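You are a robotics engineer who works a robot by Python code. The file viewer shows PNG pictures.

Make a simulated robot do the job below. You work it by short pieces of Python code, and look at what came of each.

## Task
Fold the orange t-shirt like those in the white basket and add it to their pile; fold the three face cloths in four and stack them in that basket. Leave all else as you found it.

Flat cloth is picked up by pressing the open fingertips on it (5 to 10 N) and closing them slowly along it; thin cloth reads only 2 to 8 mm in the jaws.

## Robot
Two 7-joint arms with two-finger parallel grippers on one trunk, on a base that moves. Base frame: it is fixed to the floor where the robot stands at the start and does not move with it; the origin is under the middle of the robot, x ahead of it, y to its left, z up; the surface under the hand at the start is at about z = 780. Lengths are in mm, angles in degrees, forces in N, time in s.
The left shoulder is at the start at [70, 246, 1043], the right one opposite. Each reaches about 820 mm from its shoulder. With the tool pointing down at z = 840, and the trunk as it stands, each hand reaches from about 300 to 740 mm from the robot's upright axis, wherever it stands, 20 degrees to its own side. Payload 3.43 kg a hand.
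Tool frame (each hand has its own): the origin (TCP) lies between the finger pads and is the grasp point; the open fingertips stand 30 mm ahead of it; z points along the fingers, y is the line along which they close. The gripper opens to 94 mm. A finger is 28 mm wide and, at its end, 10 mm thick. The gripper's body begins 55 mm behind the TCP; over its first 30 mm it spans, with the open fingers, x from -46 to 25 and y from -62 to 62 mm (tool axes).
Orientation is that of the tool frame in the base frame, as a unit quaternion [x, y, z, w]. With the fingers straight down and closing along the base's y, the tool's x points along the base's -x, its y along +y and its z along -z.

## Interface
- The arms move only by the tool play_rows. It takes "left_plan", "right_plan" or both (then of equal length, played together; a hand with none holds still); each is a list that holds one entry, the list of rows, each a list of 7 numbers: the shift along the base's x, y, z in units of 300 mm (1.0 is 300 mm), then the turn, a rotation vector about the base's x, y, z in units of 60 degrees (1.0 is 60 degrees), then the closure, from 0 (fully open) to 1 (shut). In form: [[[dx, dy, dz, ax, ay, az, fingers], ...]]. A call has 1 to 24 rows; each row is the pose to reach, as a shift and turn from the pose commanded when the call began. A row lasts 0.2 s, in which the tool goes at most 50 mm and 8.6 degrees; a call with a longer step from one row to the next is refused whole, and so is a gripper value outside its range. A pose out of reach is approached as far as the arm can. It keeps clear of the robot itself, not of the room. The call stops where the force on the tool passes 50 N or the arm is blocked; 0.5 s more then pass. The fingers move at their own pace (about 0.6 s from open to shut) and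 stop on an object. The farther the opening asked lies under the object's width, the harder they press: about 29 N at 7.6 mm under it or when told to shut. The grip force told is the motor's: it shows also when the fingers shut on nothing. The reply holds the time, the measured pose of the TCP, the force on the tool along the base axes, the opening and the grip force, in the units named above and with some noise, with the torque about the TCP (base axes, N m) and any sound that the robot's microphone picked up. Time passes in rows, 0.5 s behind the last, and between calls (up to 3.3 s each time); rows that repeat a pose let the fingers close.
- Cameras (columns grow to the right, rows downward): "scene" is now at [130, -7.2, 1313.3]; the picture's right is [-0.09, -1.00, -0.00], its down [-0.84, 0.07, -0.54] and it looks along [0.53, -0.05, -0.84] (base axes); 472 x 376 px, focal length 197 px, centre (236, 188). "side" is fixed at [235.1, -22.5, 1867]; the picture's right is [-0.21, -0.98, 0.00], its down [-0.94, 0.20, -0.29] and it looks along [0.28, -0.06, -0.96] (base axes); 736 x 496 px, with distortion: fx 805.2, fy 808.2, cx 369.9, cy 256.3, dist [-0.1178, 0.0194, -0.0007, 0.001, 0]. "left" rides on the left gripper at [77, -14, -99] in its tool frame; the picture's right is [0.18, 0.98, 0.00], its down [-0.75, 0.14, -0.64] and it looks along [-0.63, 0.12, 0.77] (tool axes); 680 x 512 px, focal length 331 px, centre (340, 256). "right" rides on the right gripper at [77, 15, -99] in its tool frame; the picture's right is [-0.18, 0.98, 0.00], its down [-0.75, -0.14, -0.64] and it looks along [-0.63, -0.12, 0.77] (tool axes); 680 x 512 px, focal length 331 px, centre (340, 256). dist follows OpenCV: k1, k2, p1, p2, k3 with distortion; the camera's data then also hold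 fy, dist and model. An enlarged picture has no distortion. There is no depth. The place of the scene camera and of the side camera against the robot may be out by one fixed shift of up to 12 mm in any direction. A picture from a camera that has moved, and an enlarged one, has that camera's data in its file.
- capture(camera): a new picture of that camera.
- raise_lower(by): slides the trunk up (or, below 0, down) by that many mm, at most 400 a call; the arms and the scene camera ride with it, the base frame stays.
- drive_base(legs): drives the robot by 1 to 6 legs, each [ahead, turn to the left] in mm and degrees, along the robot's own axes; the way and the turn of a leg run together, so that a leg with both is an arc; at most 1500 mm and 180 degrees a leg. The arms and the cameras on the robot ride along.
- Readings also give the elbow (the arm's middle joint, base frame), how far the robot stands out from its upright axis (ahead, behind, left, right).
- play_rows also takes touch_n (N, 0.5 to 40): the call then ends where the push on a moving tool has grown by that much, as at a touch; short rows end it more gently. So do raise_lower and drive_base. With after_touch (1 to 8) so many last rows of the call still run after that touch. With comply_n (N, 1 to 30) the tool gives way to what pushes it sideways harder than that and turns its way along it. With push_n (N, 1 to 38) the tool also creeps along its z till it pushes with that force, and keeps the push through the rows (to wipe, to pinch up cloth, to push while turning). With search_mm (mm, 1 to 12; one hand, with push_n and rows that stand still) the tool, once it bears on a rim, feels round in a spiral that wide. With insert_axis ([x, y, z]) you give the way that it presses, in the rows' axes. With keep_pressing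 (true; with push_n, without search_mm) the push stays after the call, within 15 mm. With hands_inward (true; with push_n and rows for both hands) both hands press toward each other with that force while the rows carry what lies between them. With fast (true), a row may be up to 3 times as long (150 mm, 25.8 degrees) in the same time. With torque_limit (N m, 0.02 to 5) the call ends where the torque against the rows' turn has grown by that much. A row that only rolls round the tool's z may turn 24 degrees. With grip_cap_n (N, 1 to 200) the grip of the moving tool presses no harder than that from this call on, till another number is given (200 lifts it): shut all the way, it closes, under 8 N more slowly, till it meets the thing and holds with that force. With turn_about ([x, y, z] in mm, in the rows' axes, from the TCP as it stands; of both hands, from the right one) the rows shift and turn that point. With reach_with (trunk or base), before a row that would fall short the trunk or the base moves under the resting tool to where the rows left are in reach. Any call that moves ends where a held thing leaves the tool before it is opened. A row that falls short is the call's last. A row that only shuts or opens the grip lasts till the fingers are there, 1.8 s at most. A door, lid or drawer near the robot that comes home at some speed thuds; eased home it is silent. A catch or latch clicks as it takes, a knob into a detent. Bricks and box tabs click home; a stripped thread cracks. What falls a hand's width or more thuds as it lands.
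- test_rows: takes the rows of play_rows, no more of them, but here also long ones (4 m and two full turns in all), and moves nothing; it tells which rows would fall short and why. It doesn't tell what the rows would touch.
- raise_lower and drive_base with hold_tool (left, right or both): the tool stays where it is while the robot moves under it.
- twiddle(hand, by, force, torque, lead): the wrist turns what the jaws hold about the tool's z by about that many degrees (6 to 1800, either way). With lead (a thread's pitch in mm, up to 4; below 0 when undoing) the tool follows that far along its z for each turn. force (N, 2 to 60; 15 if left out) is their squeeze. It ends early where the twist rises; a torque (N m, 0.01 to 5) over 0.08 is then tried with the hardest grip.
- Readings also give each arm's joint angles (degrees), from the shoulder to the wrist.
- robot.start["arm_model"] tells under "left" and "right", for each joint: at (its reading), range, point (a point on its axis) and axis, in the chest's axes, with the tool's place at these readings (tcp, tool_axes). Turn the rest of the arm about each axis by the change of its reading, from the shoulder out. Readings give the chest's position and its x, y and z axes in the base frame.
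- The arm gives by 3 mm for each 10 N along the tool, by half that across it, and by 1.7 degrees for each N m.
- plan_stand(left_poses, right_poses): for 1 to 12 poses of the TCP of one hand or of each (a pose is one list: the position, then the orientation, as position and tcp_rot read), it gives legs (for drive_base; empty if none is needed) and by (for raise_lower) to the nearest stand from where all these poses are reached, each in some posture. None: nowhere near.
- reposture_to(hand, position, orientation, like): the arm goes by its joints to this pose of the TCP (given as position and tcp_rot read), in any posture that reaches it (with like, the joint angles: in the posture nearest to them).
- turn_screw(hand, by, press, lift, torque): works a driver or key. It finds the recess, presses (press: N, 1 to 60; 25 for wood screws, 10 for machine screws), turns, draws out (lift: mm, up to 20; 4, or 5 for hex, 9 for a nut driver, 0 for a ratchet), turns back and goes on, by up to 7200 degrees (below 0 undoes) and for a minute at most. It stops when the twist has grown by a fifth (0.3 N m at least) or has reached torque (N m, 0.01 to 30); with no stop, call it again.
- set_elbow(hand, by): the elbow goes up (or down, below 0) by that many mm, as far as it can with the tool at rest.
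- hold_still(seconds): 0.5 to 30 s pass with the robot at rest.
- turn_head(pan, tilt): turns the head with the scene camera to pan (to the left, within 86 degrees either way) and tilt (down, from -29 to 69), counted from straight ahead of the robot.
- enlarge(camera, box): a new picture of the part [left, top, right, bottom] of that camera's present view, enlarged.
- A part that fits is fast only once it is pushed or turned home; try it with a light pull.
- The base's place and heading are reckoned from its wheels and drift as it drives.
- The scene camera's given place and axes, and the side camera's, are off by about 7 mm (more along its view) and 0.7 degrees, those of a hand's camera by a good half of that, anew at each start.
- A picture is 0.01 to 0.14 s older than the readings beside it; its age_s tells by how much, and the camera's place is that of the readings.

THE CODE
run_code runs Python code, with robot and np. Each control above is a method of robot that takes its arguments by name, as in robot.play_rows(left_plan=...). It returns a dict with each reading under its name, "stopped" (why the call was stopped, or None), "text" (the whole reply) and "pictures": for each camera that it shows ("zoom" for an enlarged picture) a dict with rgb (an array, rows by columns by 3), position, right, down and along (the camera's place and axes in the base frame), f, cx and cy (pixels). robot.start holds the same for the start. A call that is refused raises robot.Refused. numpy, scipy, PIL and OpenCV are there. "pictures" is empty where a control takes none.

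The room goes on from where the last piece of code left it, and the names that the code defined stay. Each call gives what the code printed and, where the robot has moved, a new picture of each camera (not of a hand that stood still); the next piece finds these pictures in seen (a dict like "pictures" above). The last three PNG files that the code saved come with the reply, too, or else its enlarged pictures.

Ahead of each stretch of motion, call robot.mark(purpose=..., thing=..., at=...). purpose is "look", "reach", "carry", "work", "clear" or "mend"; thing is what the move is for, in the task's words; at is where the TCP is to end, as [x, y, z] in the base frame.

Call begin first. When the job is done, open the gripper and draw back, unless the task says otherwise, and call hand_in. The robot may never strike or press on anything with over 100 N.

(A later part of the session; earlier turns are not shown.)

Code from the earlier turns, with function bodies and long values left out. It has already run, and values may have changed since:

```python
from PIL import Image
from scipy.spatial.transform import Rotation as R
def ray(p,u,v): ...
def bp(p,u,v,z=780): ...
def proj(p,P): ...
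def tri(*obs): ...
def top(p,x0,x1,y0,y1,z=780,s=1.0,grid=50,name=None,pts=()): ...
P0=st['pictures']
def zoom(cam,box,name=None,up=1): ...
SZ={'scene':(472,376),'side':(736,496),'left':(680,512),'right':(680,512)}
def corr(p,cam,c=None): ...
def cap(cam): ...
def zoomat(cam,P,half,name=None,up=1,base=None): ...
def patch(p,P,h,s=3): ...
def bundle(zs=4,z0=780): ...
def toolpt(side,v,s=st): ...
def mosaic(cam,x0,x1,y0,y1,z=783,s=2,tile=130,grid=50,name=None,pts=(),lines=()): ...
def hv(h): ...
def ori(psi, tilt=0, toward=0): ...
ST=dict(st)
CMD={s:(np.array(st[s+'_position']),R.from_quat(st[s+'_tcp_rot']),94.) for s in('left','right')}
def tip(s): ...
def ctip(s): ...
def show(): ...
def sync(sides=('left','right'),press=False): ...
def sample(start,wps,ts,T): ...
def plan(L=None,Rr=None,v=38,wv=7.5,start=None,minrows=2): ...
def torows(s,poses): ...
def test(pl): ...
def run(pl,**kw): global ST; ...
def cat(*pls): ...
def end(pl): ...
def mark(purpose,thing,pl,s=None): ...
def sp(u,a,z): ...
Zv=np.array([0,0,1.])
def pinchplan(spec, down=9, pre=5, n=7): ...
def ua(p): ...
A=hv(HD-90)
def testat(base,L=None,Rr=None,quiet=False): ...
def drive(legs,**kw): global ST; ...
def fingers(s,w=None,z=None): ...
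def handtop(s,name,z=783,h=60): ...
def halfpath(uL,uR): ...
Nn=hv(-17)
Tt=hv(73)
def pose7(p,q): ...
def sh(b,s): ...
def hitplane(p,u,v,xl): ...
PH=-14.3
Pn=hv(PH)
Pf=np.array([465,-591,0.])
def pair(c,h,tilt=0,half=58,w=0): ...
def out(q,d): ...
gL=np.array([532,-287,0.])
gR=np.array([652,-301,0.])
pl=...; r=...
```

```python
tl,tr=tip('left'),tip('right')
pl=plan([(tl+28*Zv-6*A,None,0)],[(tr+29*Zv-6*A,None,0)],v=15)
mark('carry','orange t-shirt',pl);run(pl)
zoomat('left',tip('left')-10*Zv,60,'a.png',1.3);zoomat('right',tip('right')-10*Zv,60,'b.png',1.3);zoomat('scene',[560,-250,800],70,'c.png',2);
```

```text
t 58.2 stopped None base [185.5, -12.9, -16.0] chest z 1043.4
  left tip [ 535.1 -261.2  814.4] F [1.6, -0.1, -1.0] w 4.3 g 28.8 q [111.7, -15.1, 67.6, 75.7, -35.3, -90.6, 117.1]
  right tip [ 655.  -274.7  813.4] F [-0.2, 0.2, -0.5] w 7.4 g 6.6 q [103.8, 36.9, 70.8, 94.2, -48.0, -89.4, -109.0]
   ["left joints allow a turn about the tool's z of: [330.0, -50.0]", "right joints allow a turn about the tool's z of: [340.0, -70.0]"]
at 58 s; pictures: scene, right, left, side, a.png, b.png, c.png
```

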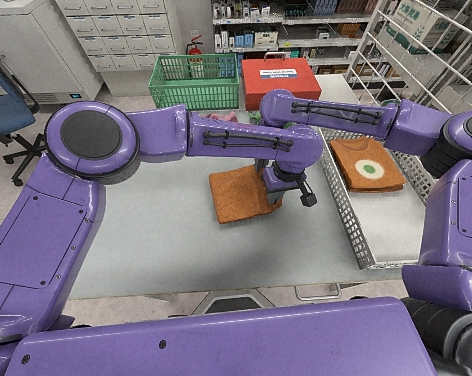

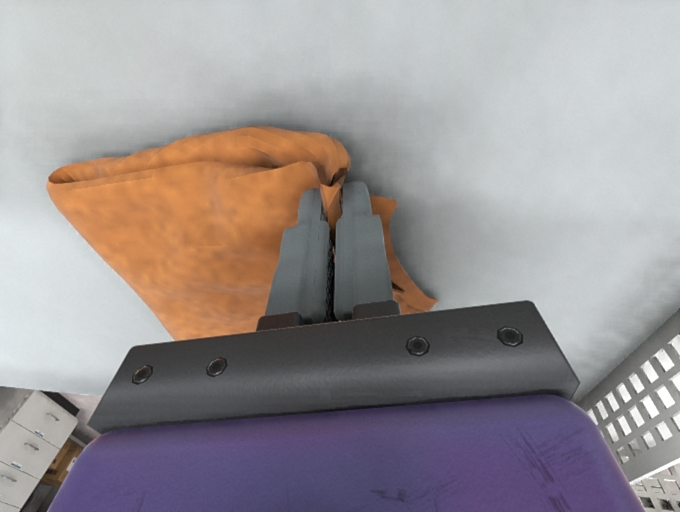

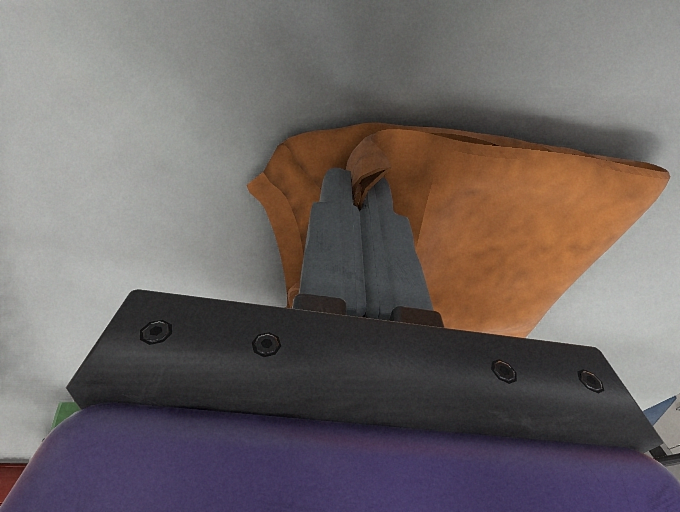

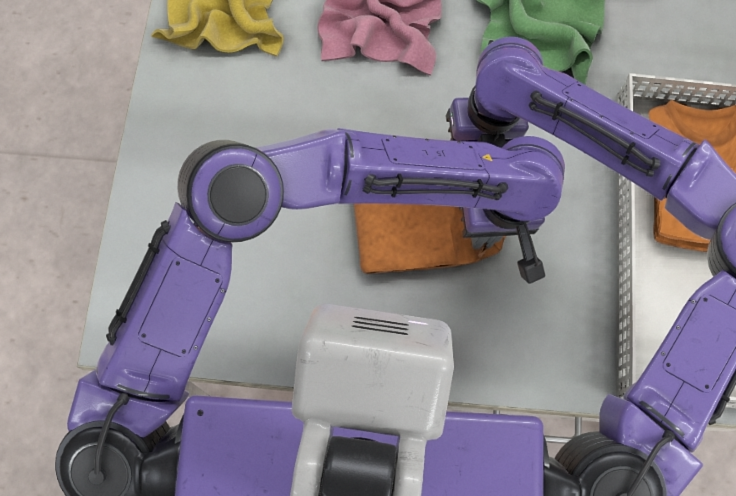

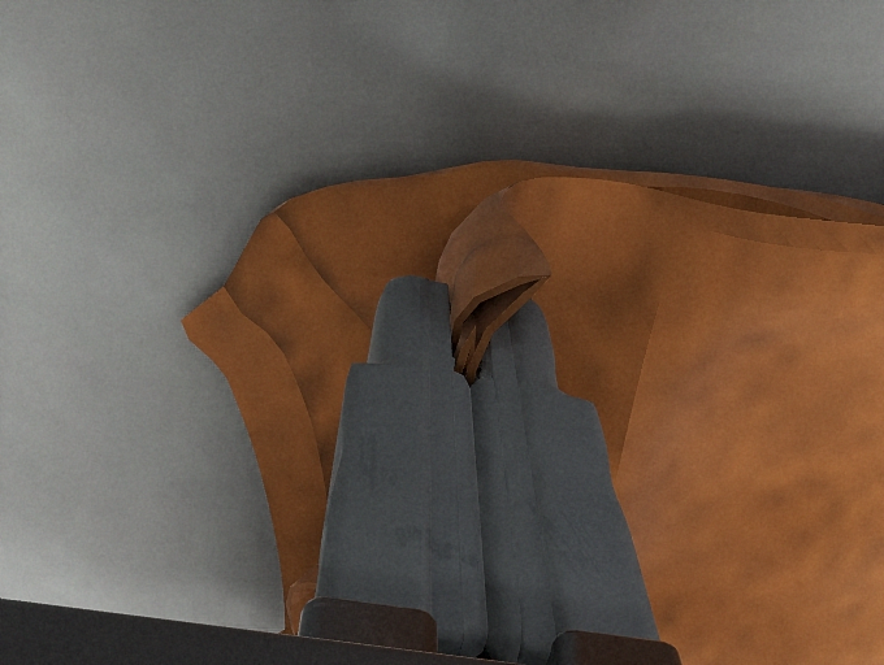

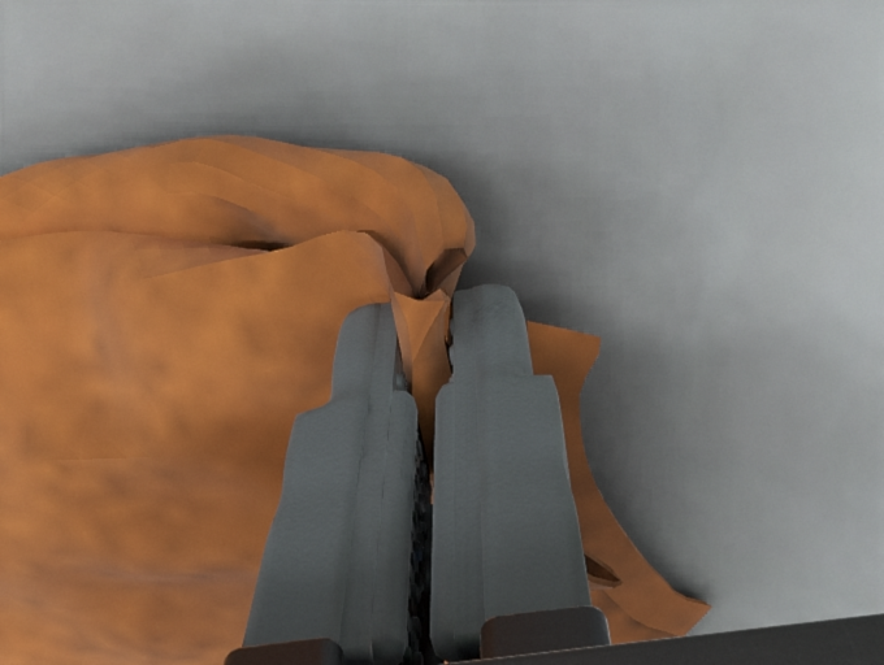

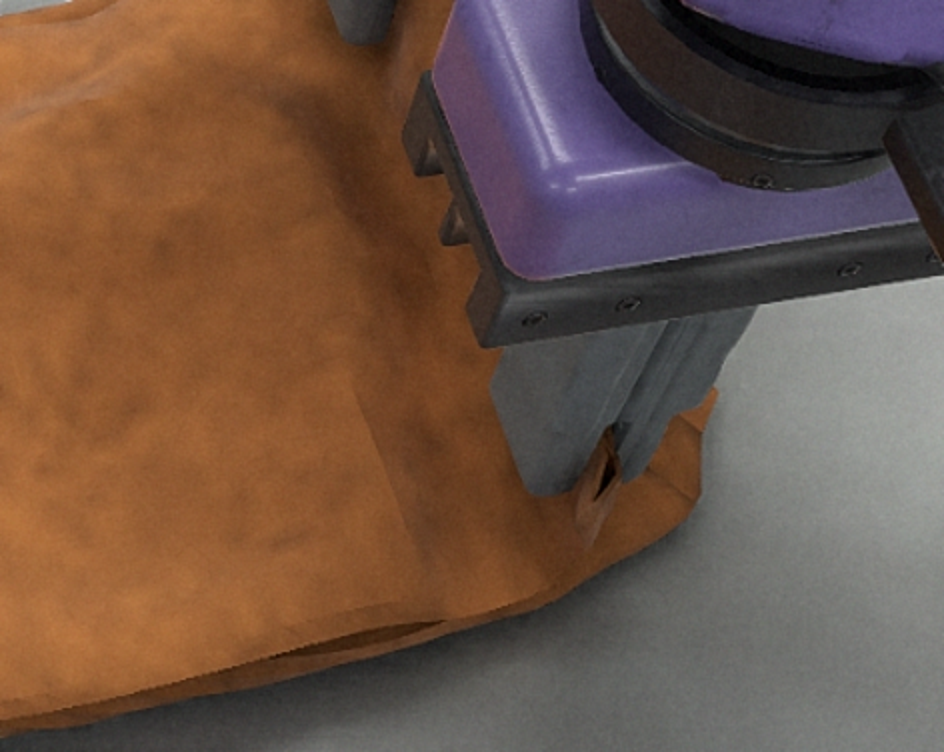

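```python
ZTAB=781.3
def scoop(s,psi,dh,Pout,w0,t0=9,t1=20,pre=2.5,wend=7,n=10,ztab=None,inner_move=2,lean=0):
    # Pout: where the outer pad starts; dh: outward heading; the inner finger stays put
    zt=ZTAB if ztab is None else ztab;d=hv(dh);res=[]
    Pin=np.array([Pout[0],Pout[1],0.])-w0*np.cos(np.radians(t0))*d
    for i in range(n+1):
        f=i/n;w=w0*(1-f);we=max(w,wend);th=t0+(t1-t0)*f**1.3;sn,cs=np.sin(np.radians(th)),np.cos(np.radians(th))
        q=out(ori(psi,th,dh+180),lean)
        c=Pin+d*(inner_move*f+we/2*cs)+Zv*(zt-pre+(we/2+7.5)*sn)
        res.append((c-q.apply([0,0,30]),q,w))
    return res
sc=scoop('left',-40,-130,[511,-288],50)
c0=sc[0][0]+sc[0][1].apply([0,0,30]);print(c0)
a=plan([(np.array([541,-254,802]),ori(-25,7,60),0),(c0+12*Zv,sc[0][1],50)],v=15)
test(cat(a,{'left':sc}))
CM=CMD['left'];CMD['left']=sc[0];fl=fingers('left');CMD['left']=CM
mosaic('left',470,590,-330,-210,z=785,s=5,grid=20,name='a.png',lines=fl);mosaic('scene',470,590,-330,-210,z=785,s=5,grid=20,name='b.png',lines=fl);
```

```text
[ 526.9 -269.1  783.9]
18 rows: every row is in reach
at 58 s; pictures: scene, side, a.png, b.png
```

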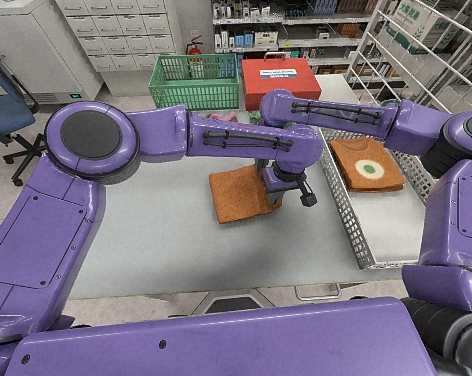

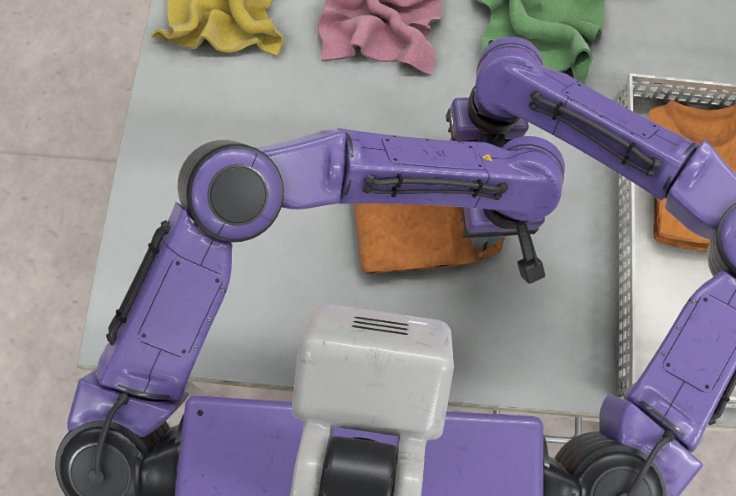

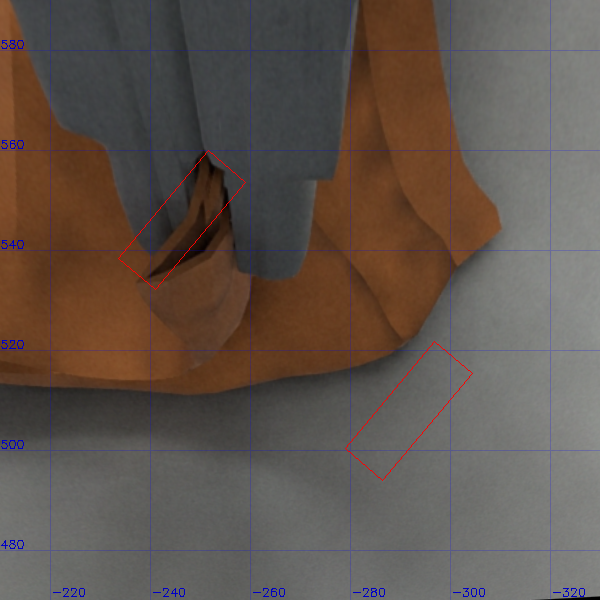

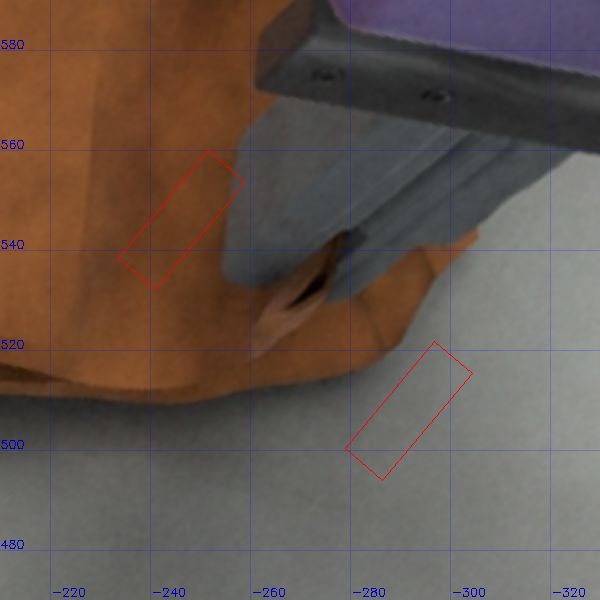

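```python
sc=scoop('left',-35,-125,[518,-295],54)
c0=sc[0][0]+sc[0][1].apply([0,0,30]);print(c0)
a=plan([(np.array([542,-257,803]),ori(-22,7,65),0),(c0+14*Zv,sc[0][1],54)],v=15)
b=plan([(c0,None,54)],start=end(a),v=8)
r=test(cat(a,b,{'left':sc}))
if 'every row' in r['text']:
    mark('mend','orange t-shirt',{'left':sc});run(cat(a,b))
    fz=ST['left_force'][2];dz=-np.clip((9-fz)*0.3,-3,3);print('dz',dz)
    zoomat('left',tip('left'),50,'c.png',1.3)
    run({'left':[(p+dz*Zv,q,w) for p,q,w in sc+[sc[-1]]]})
zoomat('left',tip('left'),50,'a.png',1.3);zoomat('scene',[560,-250,800],70,'b.png',2);
```

```text
[ 533.3 -273.2  784.2]
22 rows: every row is in reach
t 60.7 stopped None base [185.5, -12.9, -16.0] chest z 1042.7
  left tip [ 535.  -271.1  786.3] F [1.2, 0.5, 6.2] w 54.2 g 0.0 q [104.3, -18.4, 69.4, 71.2, -43.0, -95.7, 94.3]
  right tip [ 654.7 -274.5  813.9] F [-0.2, 0.6, -0.4] w 7.4 g 6.3 q [103.9, 36.9, 70.8, 94.1, -48.0, -89.5, -109.0]
   ["left joints allow a turn about the tool's z of: [290.0, -50.0]"]
dz -0.84
t 63.8 stopped None base [185.5, -12.9, -16.0] chest z 1043.6
  left tip [ 545.6 -255.9  785.9] F [-0.8, -5.4, 13.1] w 8.2 g 14.1 q [91.2, -19.8, 79.7, 66.4, -50.0, -122.7, 109.2]
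  right tip [ 654.  -275.2  813.9] F [0.0, 0.1, -0.6] w 7.4 g 6.0 q [103.6, 36.9, 71.0, 94.1, -48.2, -89.5, -109.0]
   ["left joints allow a turn about the tool's z of: [300.0, -70.0]"]
at 64 s; pictures: scene, left, side, c.png, a.png, b.png
```

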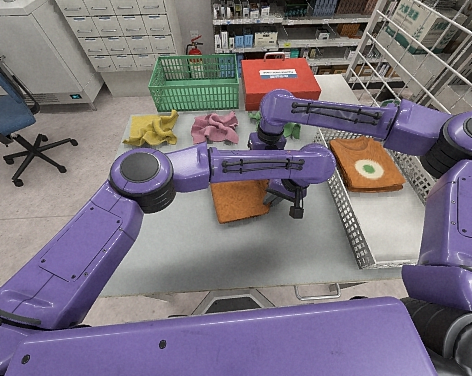

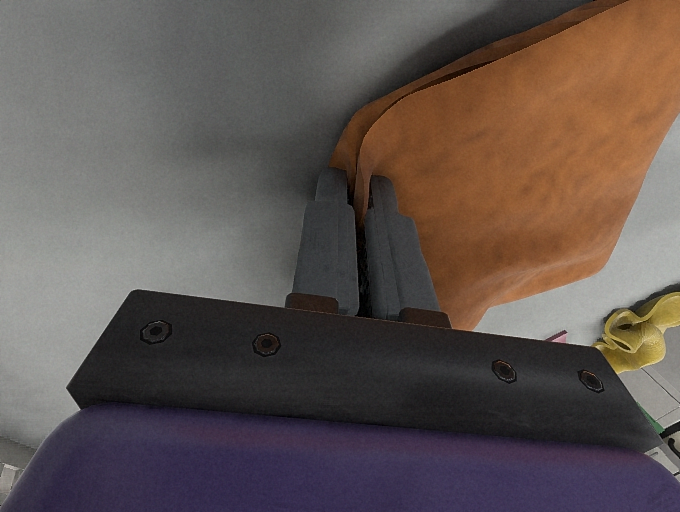

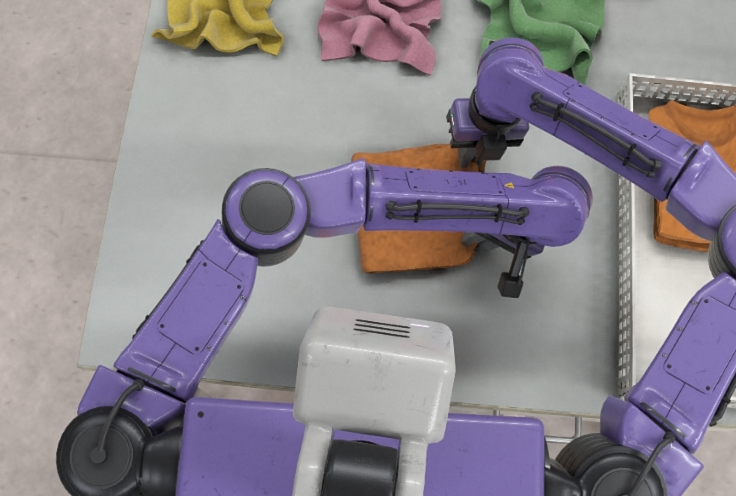

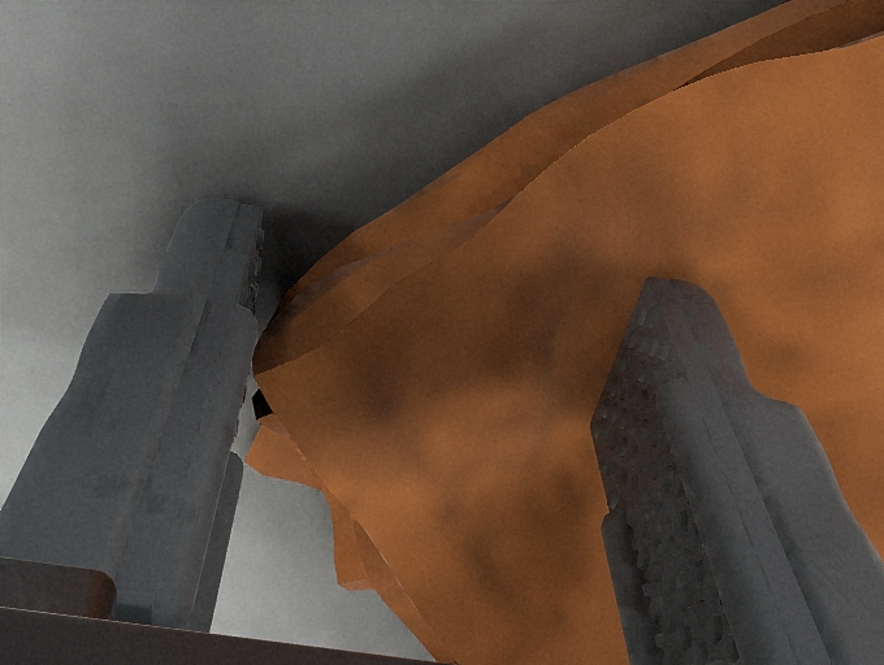

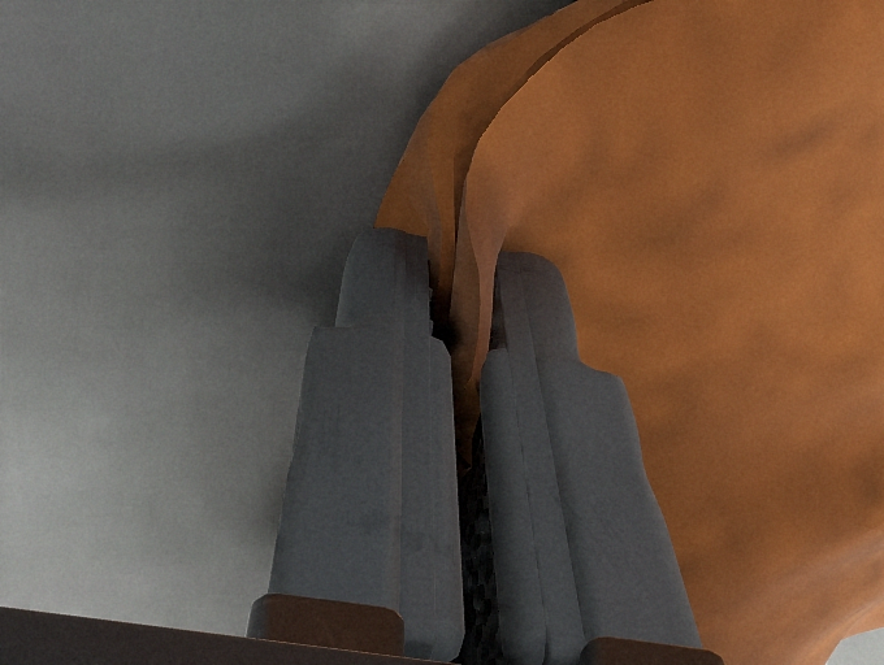

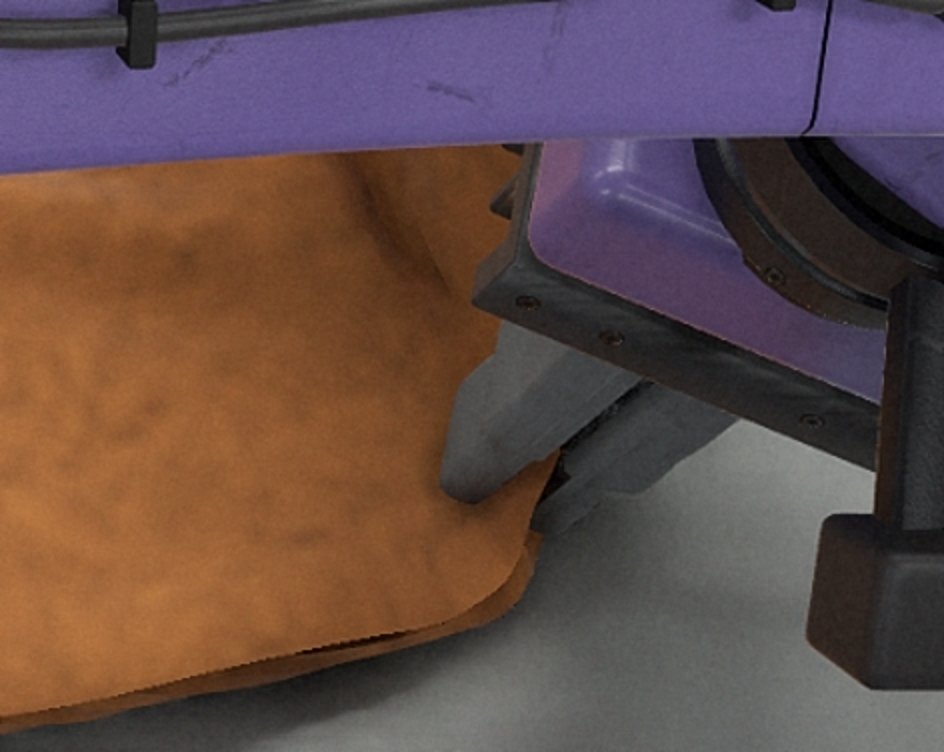

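```python
sync(['left'],press=True)
def pair(c,h,tilt=0,half=56,w=0,lo=24,ly=0,ro=3,dl=0):
    c=np.array(c,float)
    return (c+half*hv(h+90)+dl*hv(h),out(ori(h-90+ly,tilt,h),lo),w),(c-half*hv(h+90),out(ori(h+90,tilt,h),ro),w)
W=[pair([601,-255,830],80,8,lo=14,ly=-22),pair([600,-235,890],76,0,lo=19,ly=-13)]
pl=plan([w[0] for w in W],[w[1] for w in W],v=22);r=test(pl)
if 'every row' in r['text']:
    mark('carry','orange t-shirt',pl);run(pl)
zoomat('left',tip('left')-30*Zv,100,'a.png',1.3);zoomat('right',tip('right')-30*Zv,100,'b.png',1.3);zoomat('scene',[580,-200,830],120,'c.png',2);
```

```text
8 rows: every row is in reach
t 65.9 stopped None base [185.5, -12.9, -16.0] chest z 1043.8
  left tip [ 546.6 -220.2  888.6] F [0.7, -0.2, -1.7] w 7.5 g 12.1 q [99.0, 5.7, 91.8, 104.9, -64.4, -109.5, 123.3]
  right tip [ 655.1 -245.   889.1] F [-0.5, 0.0, -0.7] w 7.4 g 6.3 q [114.3, 28.3, 69.4, 90.2, -34.8, -100.7, -94.7]
   ["left joints allow a turn about the tool's z of: [320.0, -90.0]", "right joints allow a turn about the tool's z of: [290.0, -120.0]"]
at 67 s; pictures: scene, right, left, side, a.png, b.png, c.png
```

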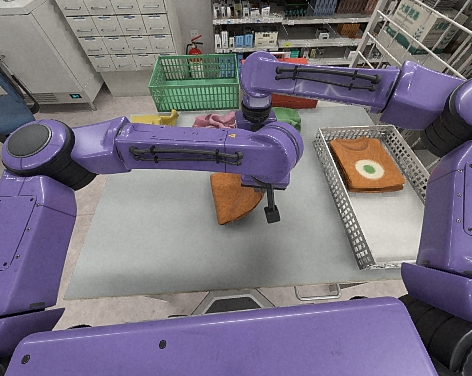

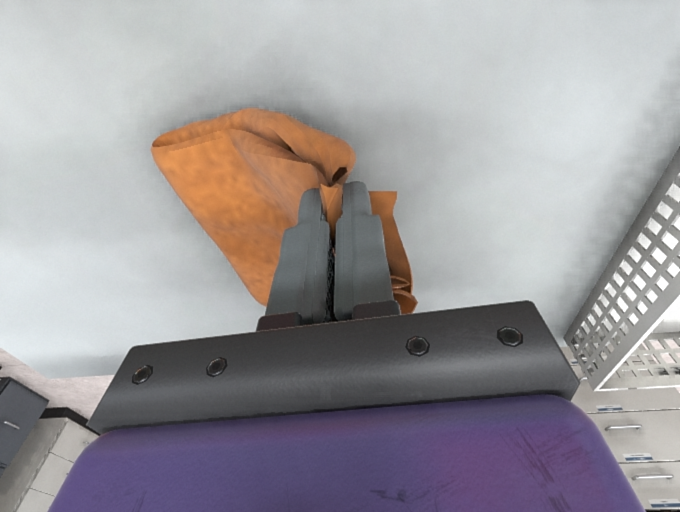

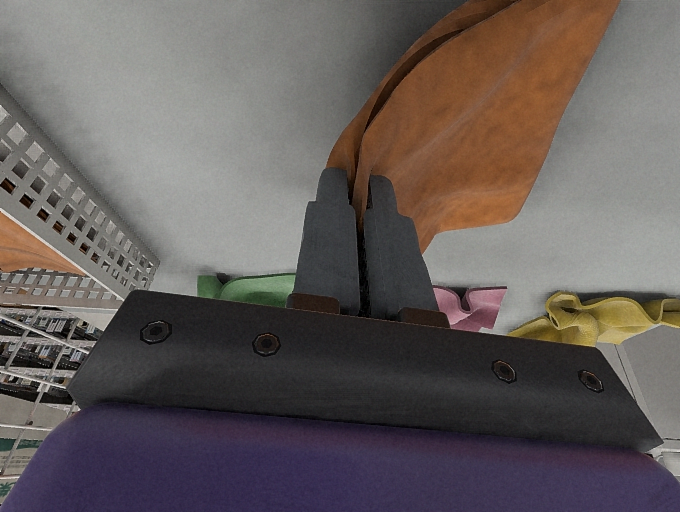

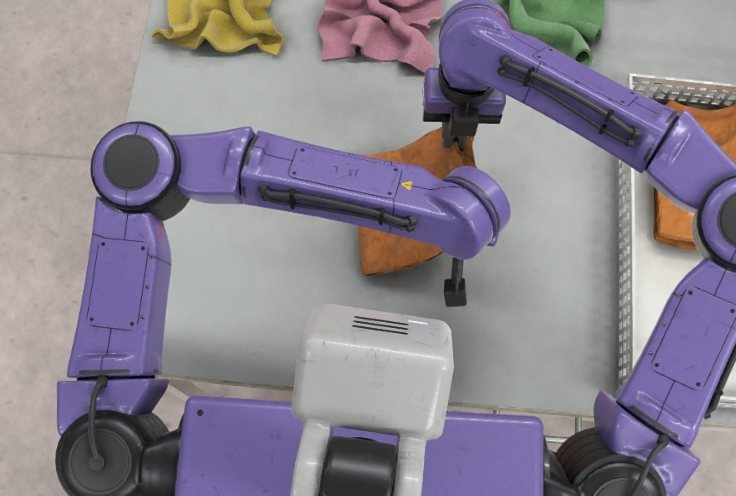

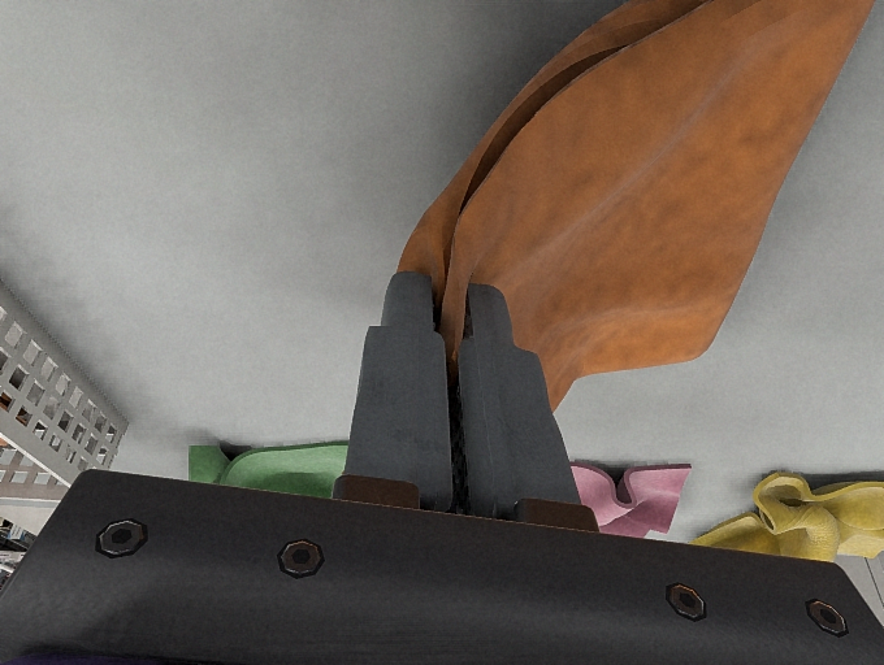

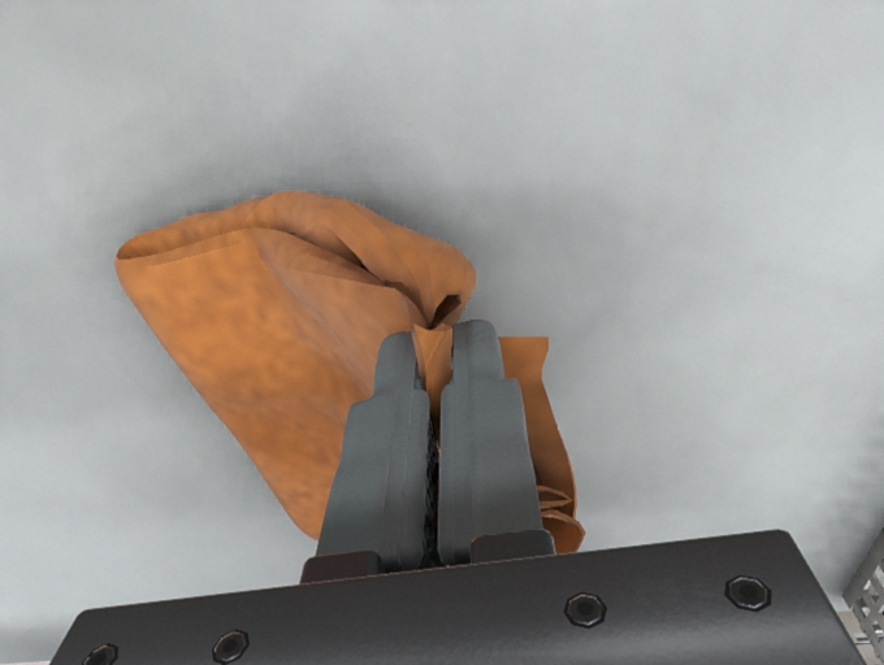

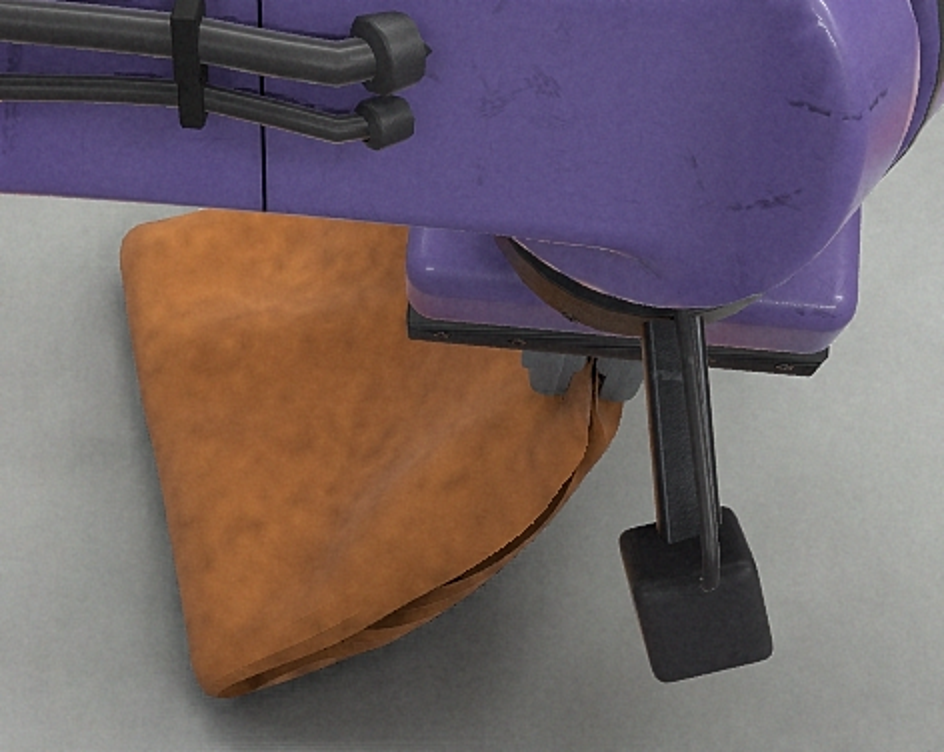

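```python
W=[pair([598,-210,955],68,0,lo=22,ly=-5),pair([592,-215,1005],50,0,lo=22),pair([578,-255,1050],17,0,lo=22)]
pl=plan([w[0] for w in W],[w[1] for w in W],v=25,wv=6);r=test(pl)
if 'every row' in r['text']:
    mark('carry','orange t-shirt',pl);run(pl)
print(ST['stands out'],ST['right_elbow'],ST['left_elbow'])
zoomat('scene',[578,-255,960],130,'a.png',2);
S0=corr(P0['scene'],'scene')
Image.fromarray(S0['rgb'][0:300,300:]).resize((516,900),Image.BICUBIC).save('b.png')
zoom('scene',[300,0,472,220],'c.png',2.4)
for uv in((440,283),(472,283),(345,270)): P=bp(S0,*uv,150);print(uv,P,P@Nn,P@Tt)
```

```text
14 rows: every row is in reach
t 74.2 stopped None base [185.5, -12.9, -16.0] chest z 1043.6
  left tip [ 562.4 -200.3 1048.8] F [0.8, 0.3, -1.1] w 7.4 g 12.5 q [98.4, 13.3, 116.8, 100.9, -46.4, -121.6, 73.7]
  right tip [ 595.3 -305.3 1049.4] F [-0.1, 1.0, -0.3] w 6.9 g 4.3 q [146.0, 36.1, 54.6, 93.9, -8.9, -110.8, -42.8]
   ["left joints allow a turn about the tool's z of: [270.0, -160.0]", "right joints allow a turn about the tool's z of: [260.0, -180.0]"]
[530.0, 270.0, 350.0, 480.0] [294.0, -456.0, 1240.0] [605.0, 168.0, 1099.0]
(440, 283) [  168.2 -1107.1   150. ] 484.5062128231883 -1009.5350215664885
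(472, 283) [  152.8 -1276.6   150. ] 519.3459971050404 -1176.1487910588535
(345, 270) [ 277.6 -626.9  150. ] 448.73420719362883 -518.3539507238995
at 75 s; pictures: scene, right, left, side, a.png, b.png, c.png
```

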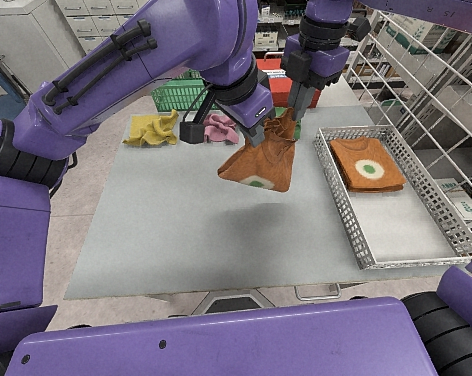

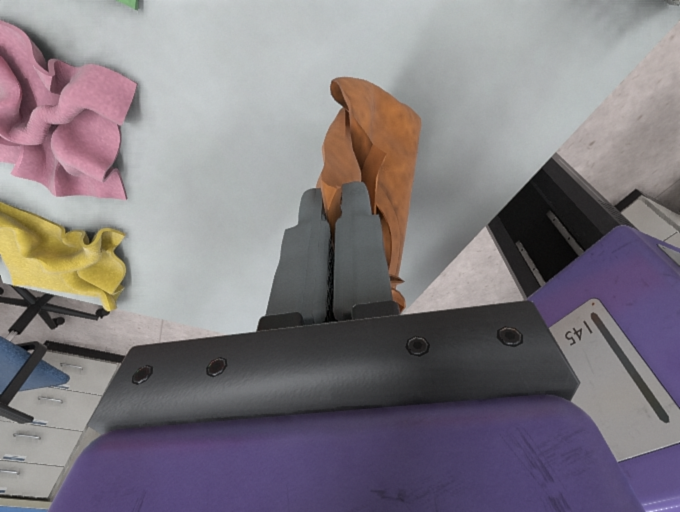

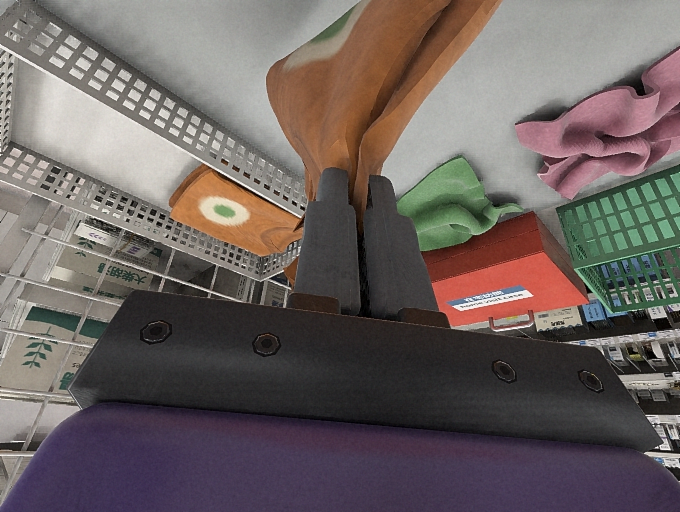

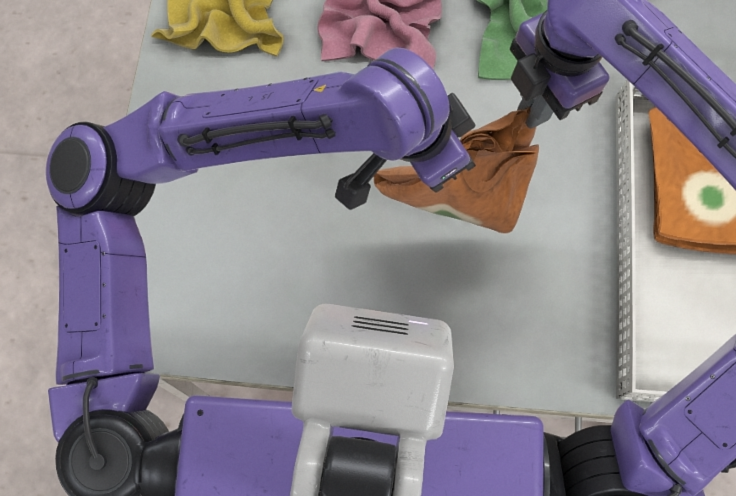

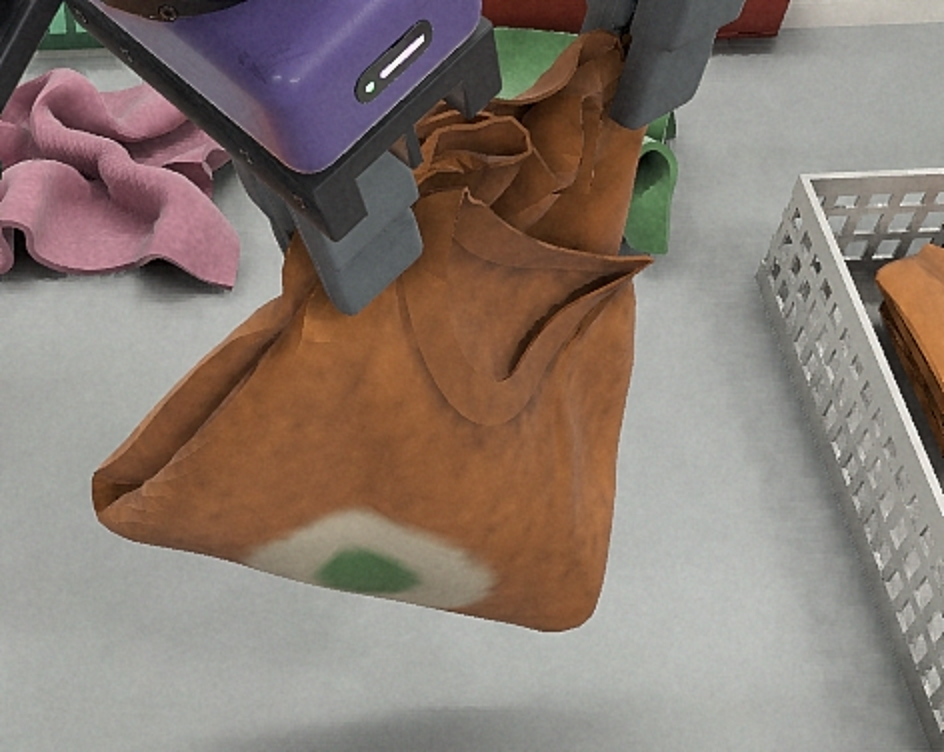

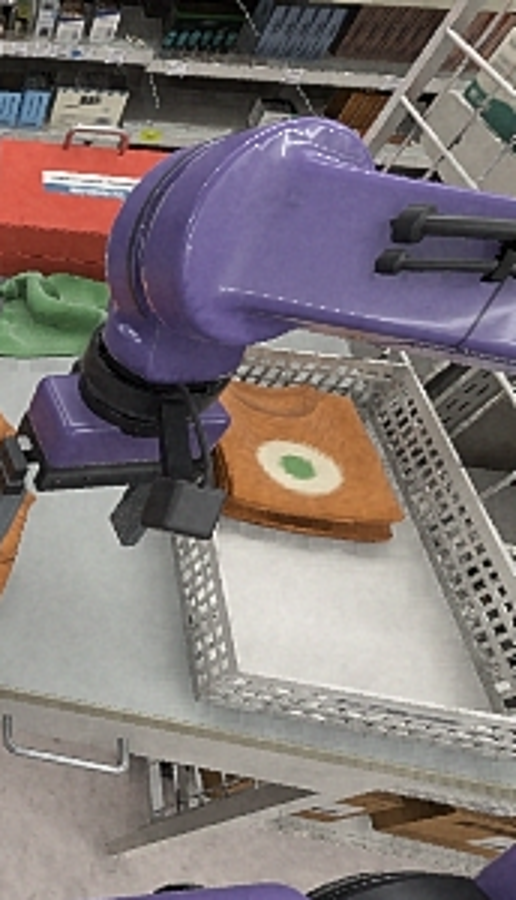

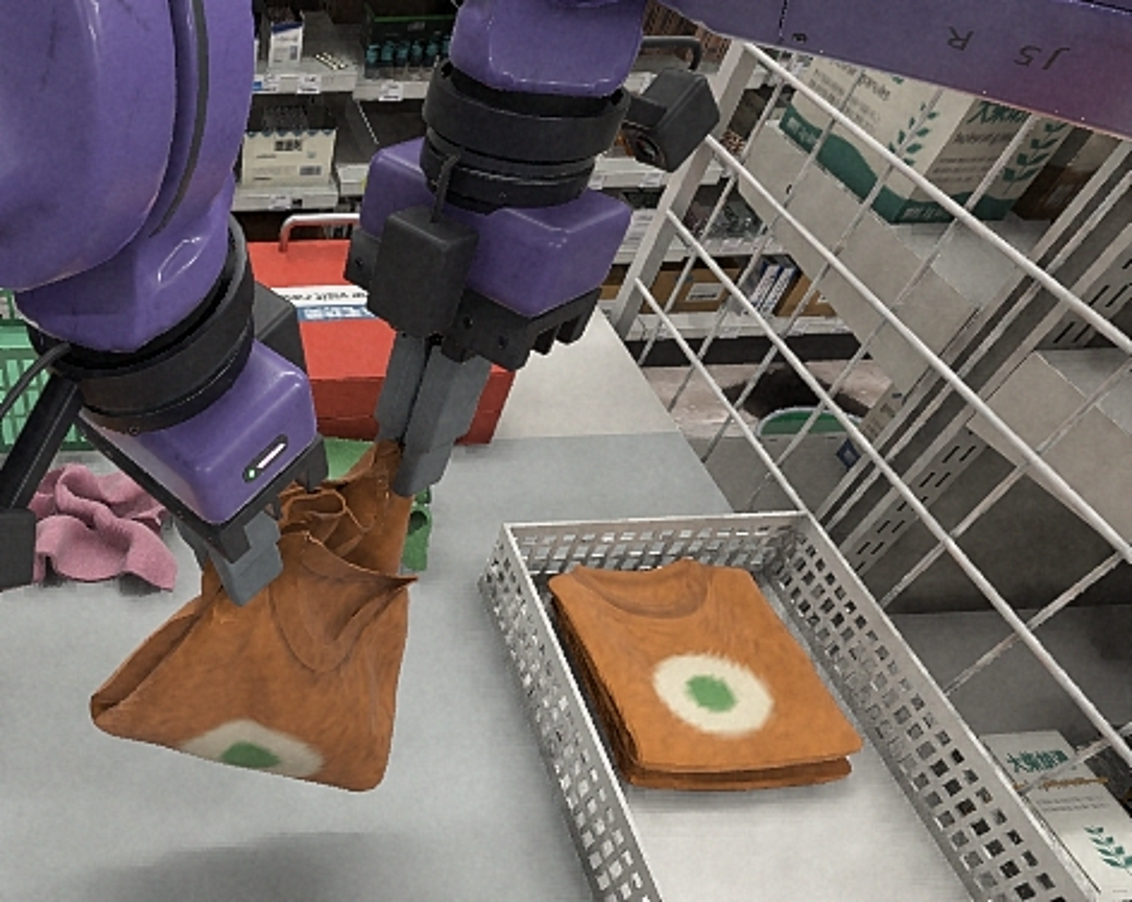

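```python
Hs=zoomat('side',[578,-255,960],110,'a.png',1.4)
Hr=zoomat('right',[570,-280,950],110,'b.png',1.4)
Hl=corr(zoom('left',[0,100,360,460],'c.png',1.6),'left')
Hsc=zoomat('scene',[578,-255,960],130)
Csc=corr(zoom('scene',[300,0,472,220]),'scene')
B={c:cap(c) for c in SZ}
print('fold L',tri((Hsc,100/2,520/2),(B['side'],376,186)));print('fold R',tri((Hsc,585/2,628/2),(B['side'],511,232),(B['right'],420,118)))
print('collar R',tri((Hsc,652/2,260/2),(B['side'],539,146)))
```

```text
fold L (array([ 608.3, -124.8,  899.2]), [0.2, 0.2])
fold R (array([ 518. , -288.8,  865.7]), [2.0, 3.7, 2.0])
collar R (array([ 582.7, -319.4,  987. ]), [2.0, 2.0])
at 76 s; pictures: a.png, b.png, c.png
```

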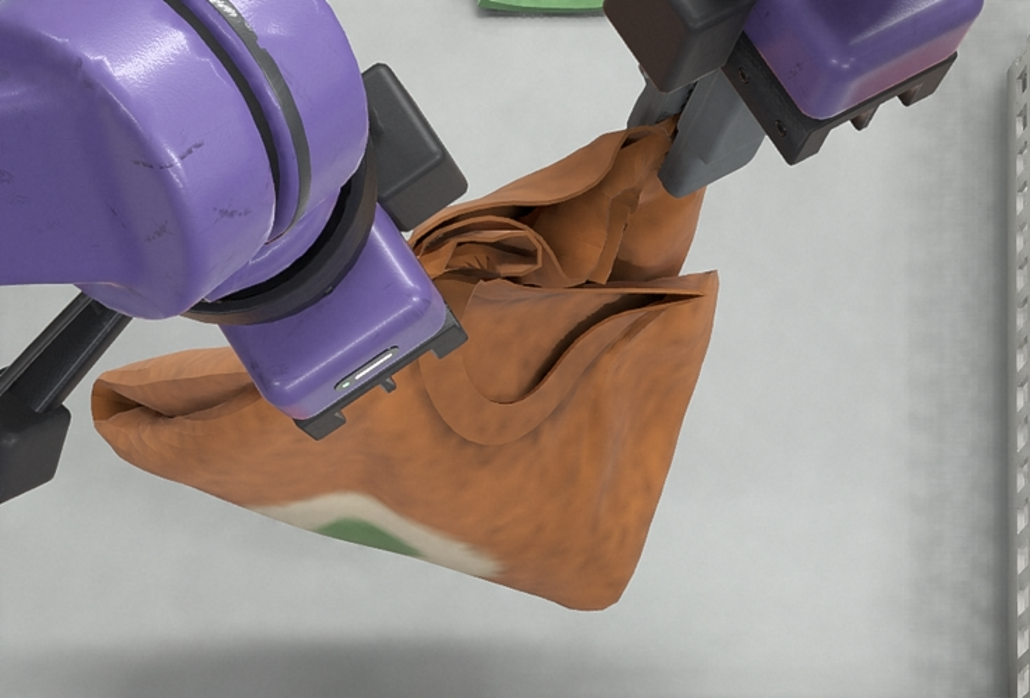

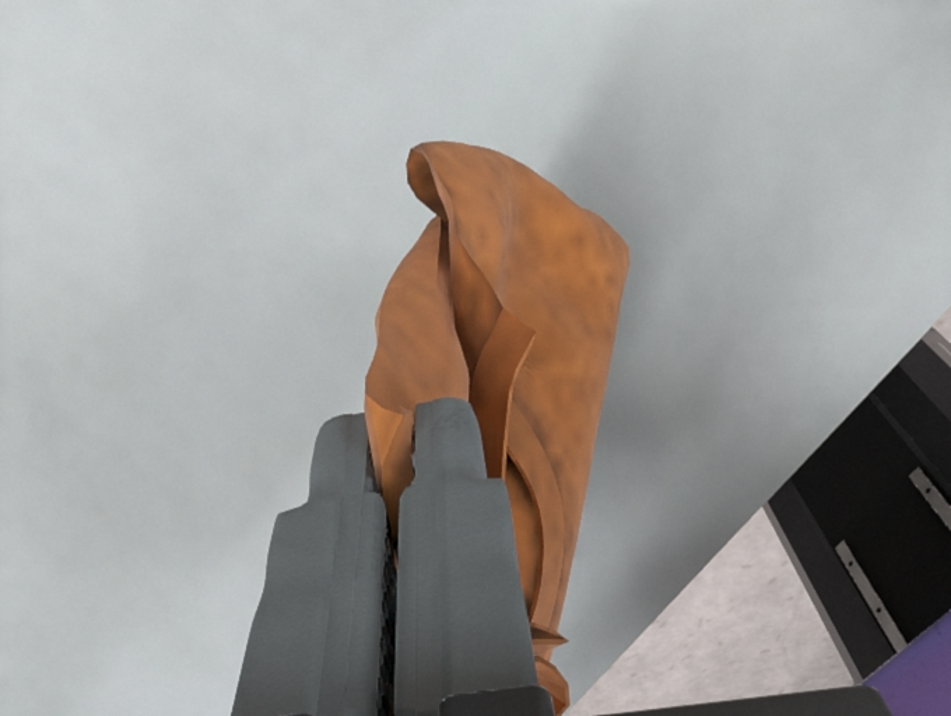

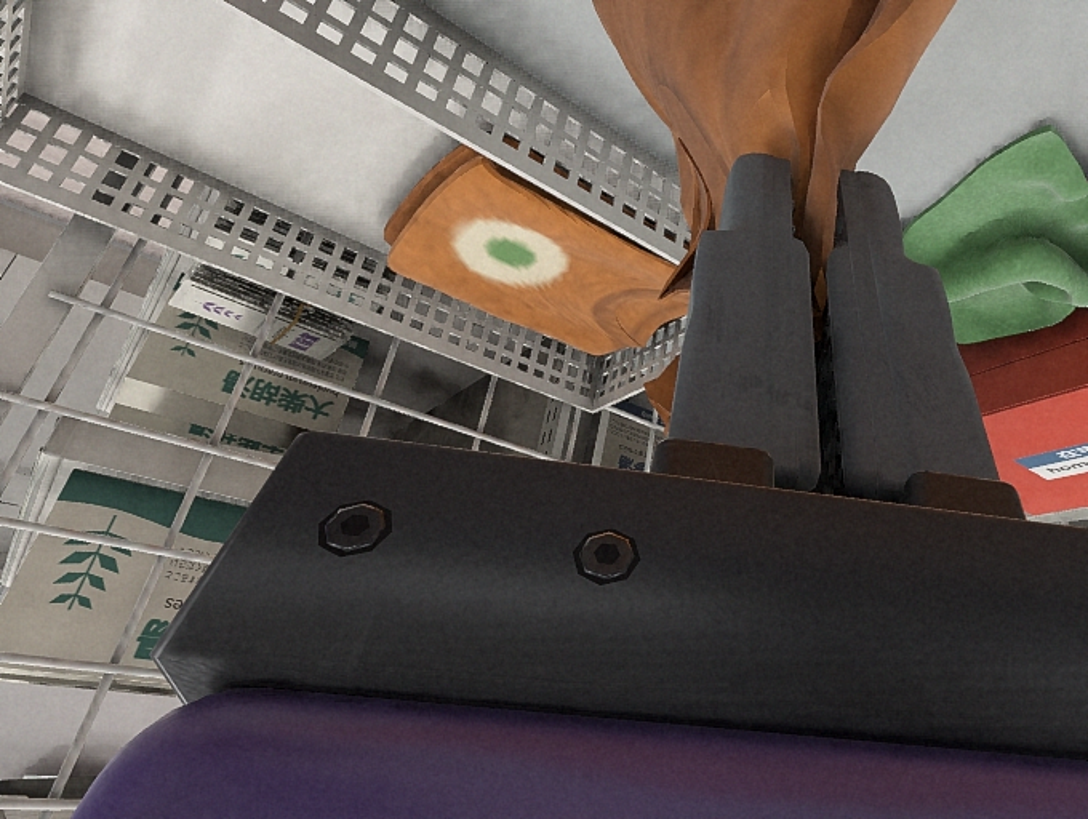

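```python
def tz(p,u,v):
    o,d=ray(p,u,v);return np.array([o@Tt,o[2]]),np.array([d@Tt,d[2]])
for a_,b_ in(((1130,760),(300,375)),((1130,558),(140,431)),((1130,345),(100,539))):
    o1,d1=tz(Csc,a_[0]/2.4,a_[1]/2.4);o2,d2=tz(Hl,b_[0]/1.6,b_[1]/1.6);k=np.linalg.solve(np.stack([d1,-d2],1),o2-o1);T_=o1+k[0]*d1;print('bar t,z',T_)
def att(p,u,v,t):
    o,d=ray(p,u,v);P=o+d*(t-o@Tt)/(d@Tt);return P@Nn,P[2]
print('bar near end n,z',att(Hl,50/1.6,295/1.6,T_[0]),'far post',att(Csc,668/2.4,212/2.4,T_[0]))
F=np.array([548,-125,0.]);d=hv(-26)
def pr(c,h,dz=0,**k):
    l,r_=pair(c,h,**k);return (l[0]-dz/2*Zv,*l[1:]),(r_[0]+dz/2*Zv,*r_[1:])
W=[pr(F+[0,-25,985],17,16,lo=20),pr(F+[10,-30,945],14,22,lo=18),pr(F+55*d+[5,-20,915],2,22,lo=16,ly=4),pr(F+105*d+[0,-10,868],-12,16,lo=12,ly=12,tilt=-5),pr(F+145*d+828*Zv,-21,8,lo=8,ly=20,tilt=-10),pr(F+178*d+800*Zv,-24,-3,lo=5,ly=24,tilt=-14)]
pl=plan([w[0] for w in W],[w[1] for w in W],v=22,wv=6);r=test(pl)
if 'every row' in r['text']:
    mark('mend','orange t-shirt',pl);run(pl)
    zoomat('scene',[650,-175,795],120,'a.png',2);mosaic('side',480,830,-360,20,z=792,s=2.6,name='b.png');
```

```text
bar t,z [-589.   894.6]
bar t,z [-587.6  968. ]
bar t,z [-595.6 1038.8]
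bar near end n,z (np.float64(447.38737290427366), np.float64(893.5817874385513)) far post (np.float64(1282.8544653692186), np.float64(892.5067079146345))
22 rows: every row is in reach
t 80.6 stopped None base [185.5, -12.9, -16.0] chest z 1043.4
  left tip [ 731.7 -150.3  800.2] F [0.4, 0.8, 0.9] w 7.4 g 12.8 q [75.2, 4.4, 112.9, 54.2, -55.1, -132.7, 22.2]
  right tip [ 686.  -250.4  797.9] F [-0.9, -0.5, 0.3] w 6.7 g 4.5 q [113.7, 13.0, 44.5, 71.2, -14.1, -85.5, -22.1]
   ["left joints allow a turn about the tool's z of: [210.0, -200.0]", "right joints allow a turn about the tool's z of: [220.0, -200.0]"]
at 81 s; pictures: scene, right, left, side, a.png, b.png
```

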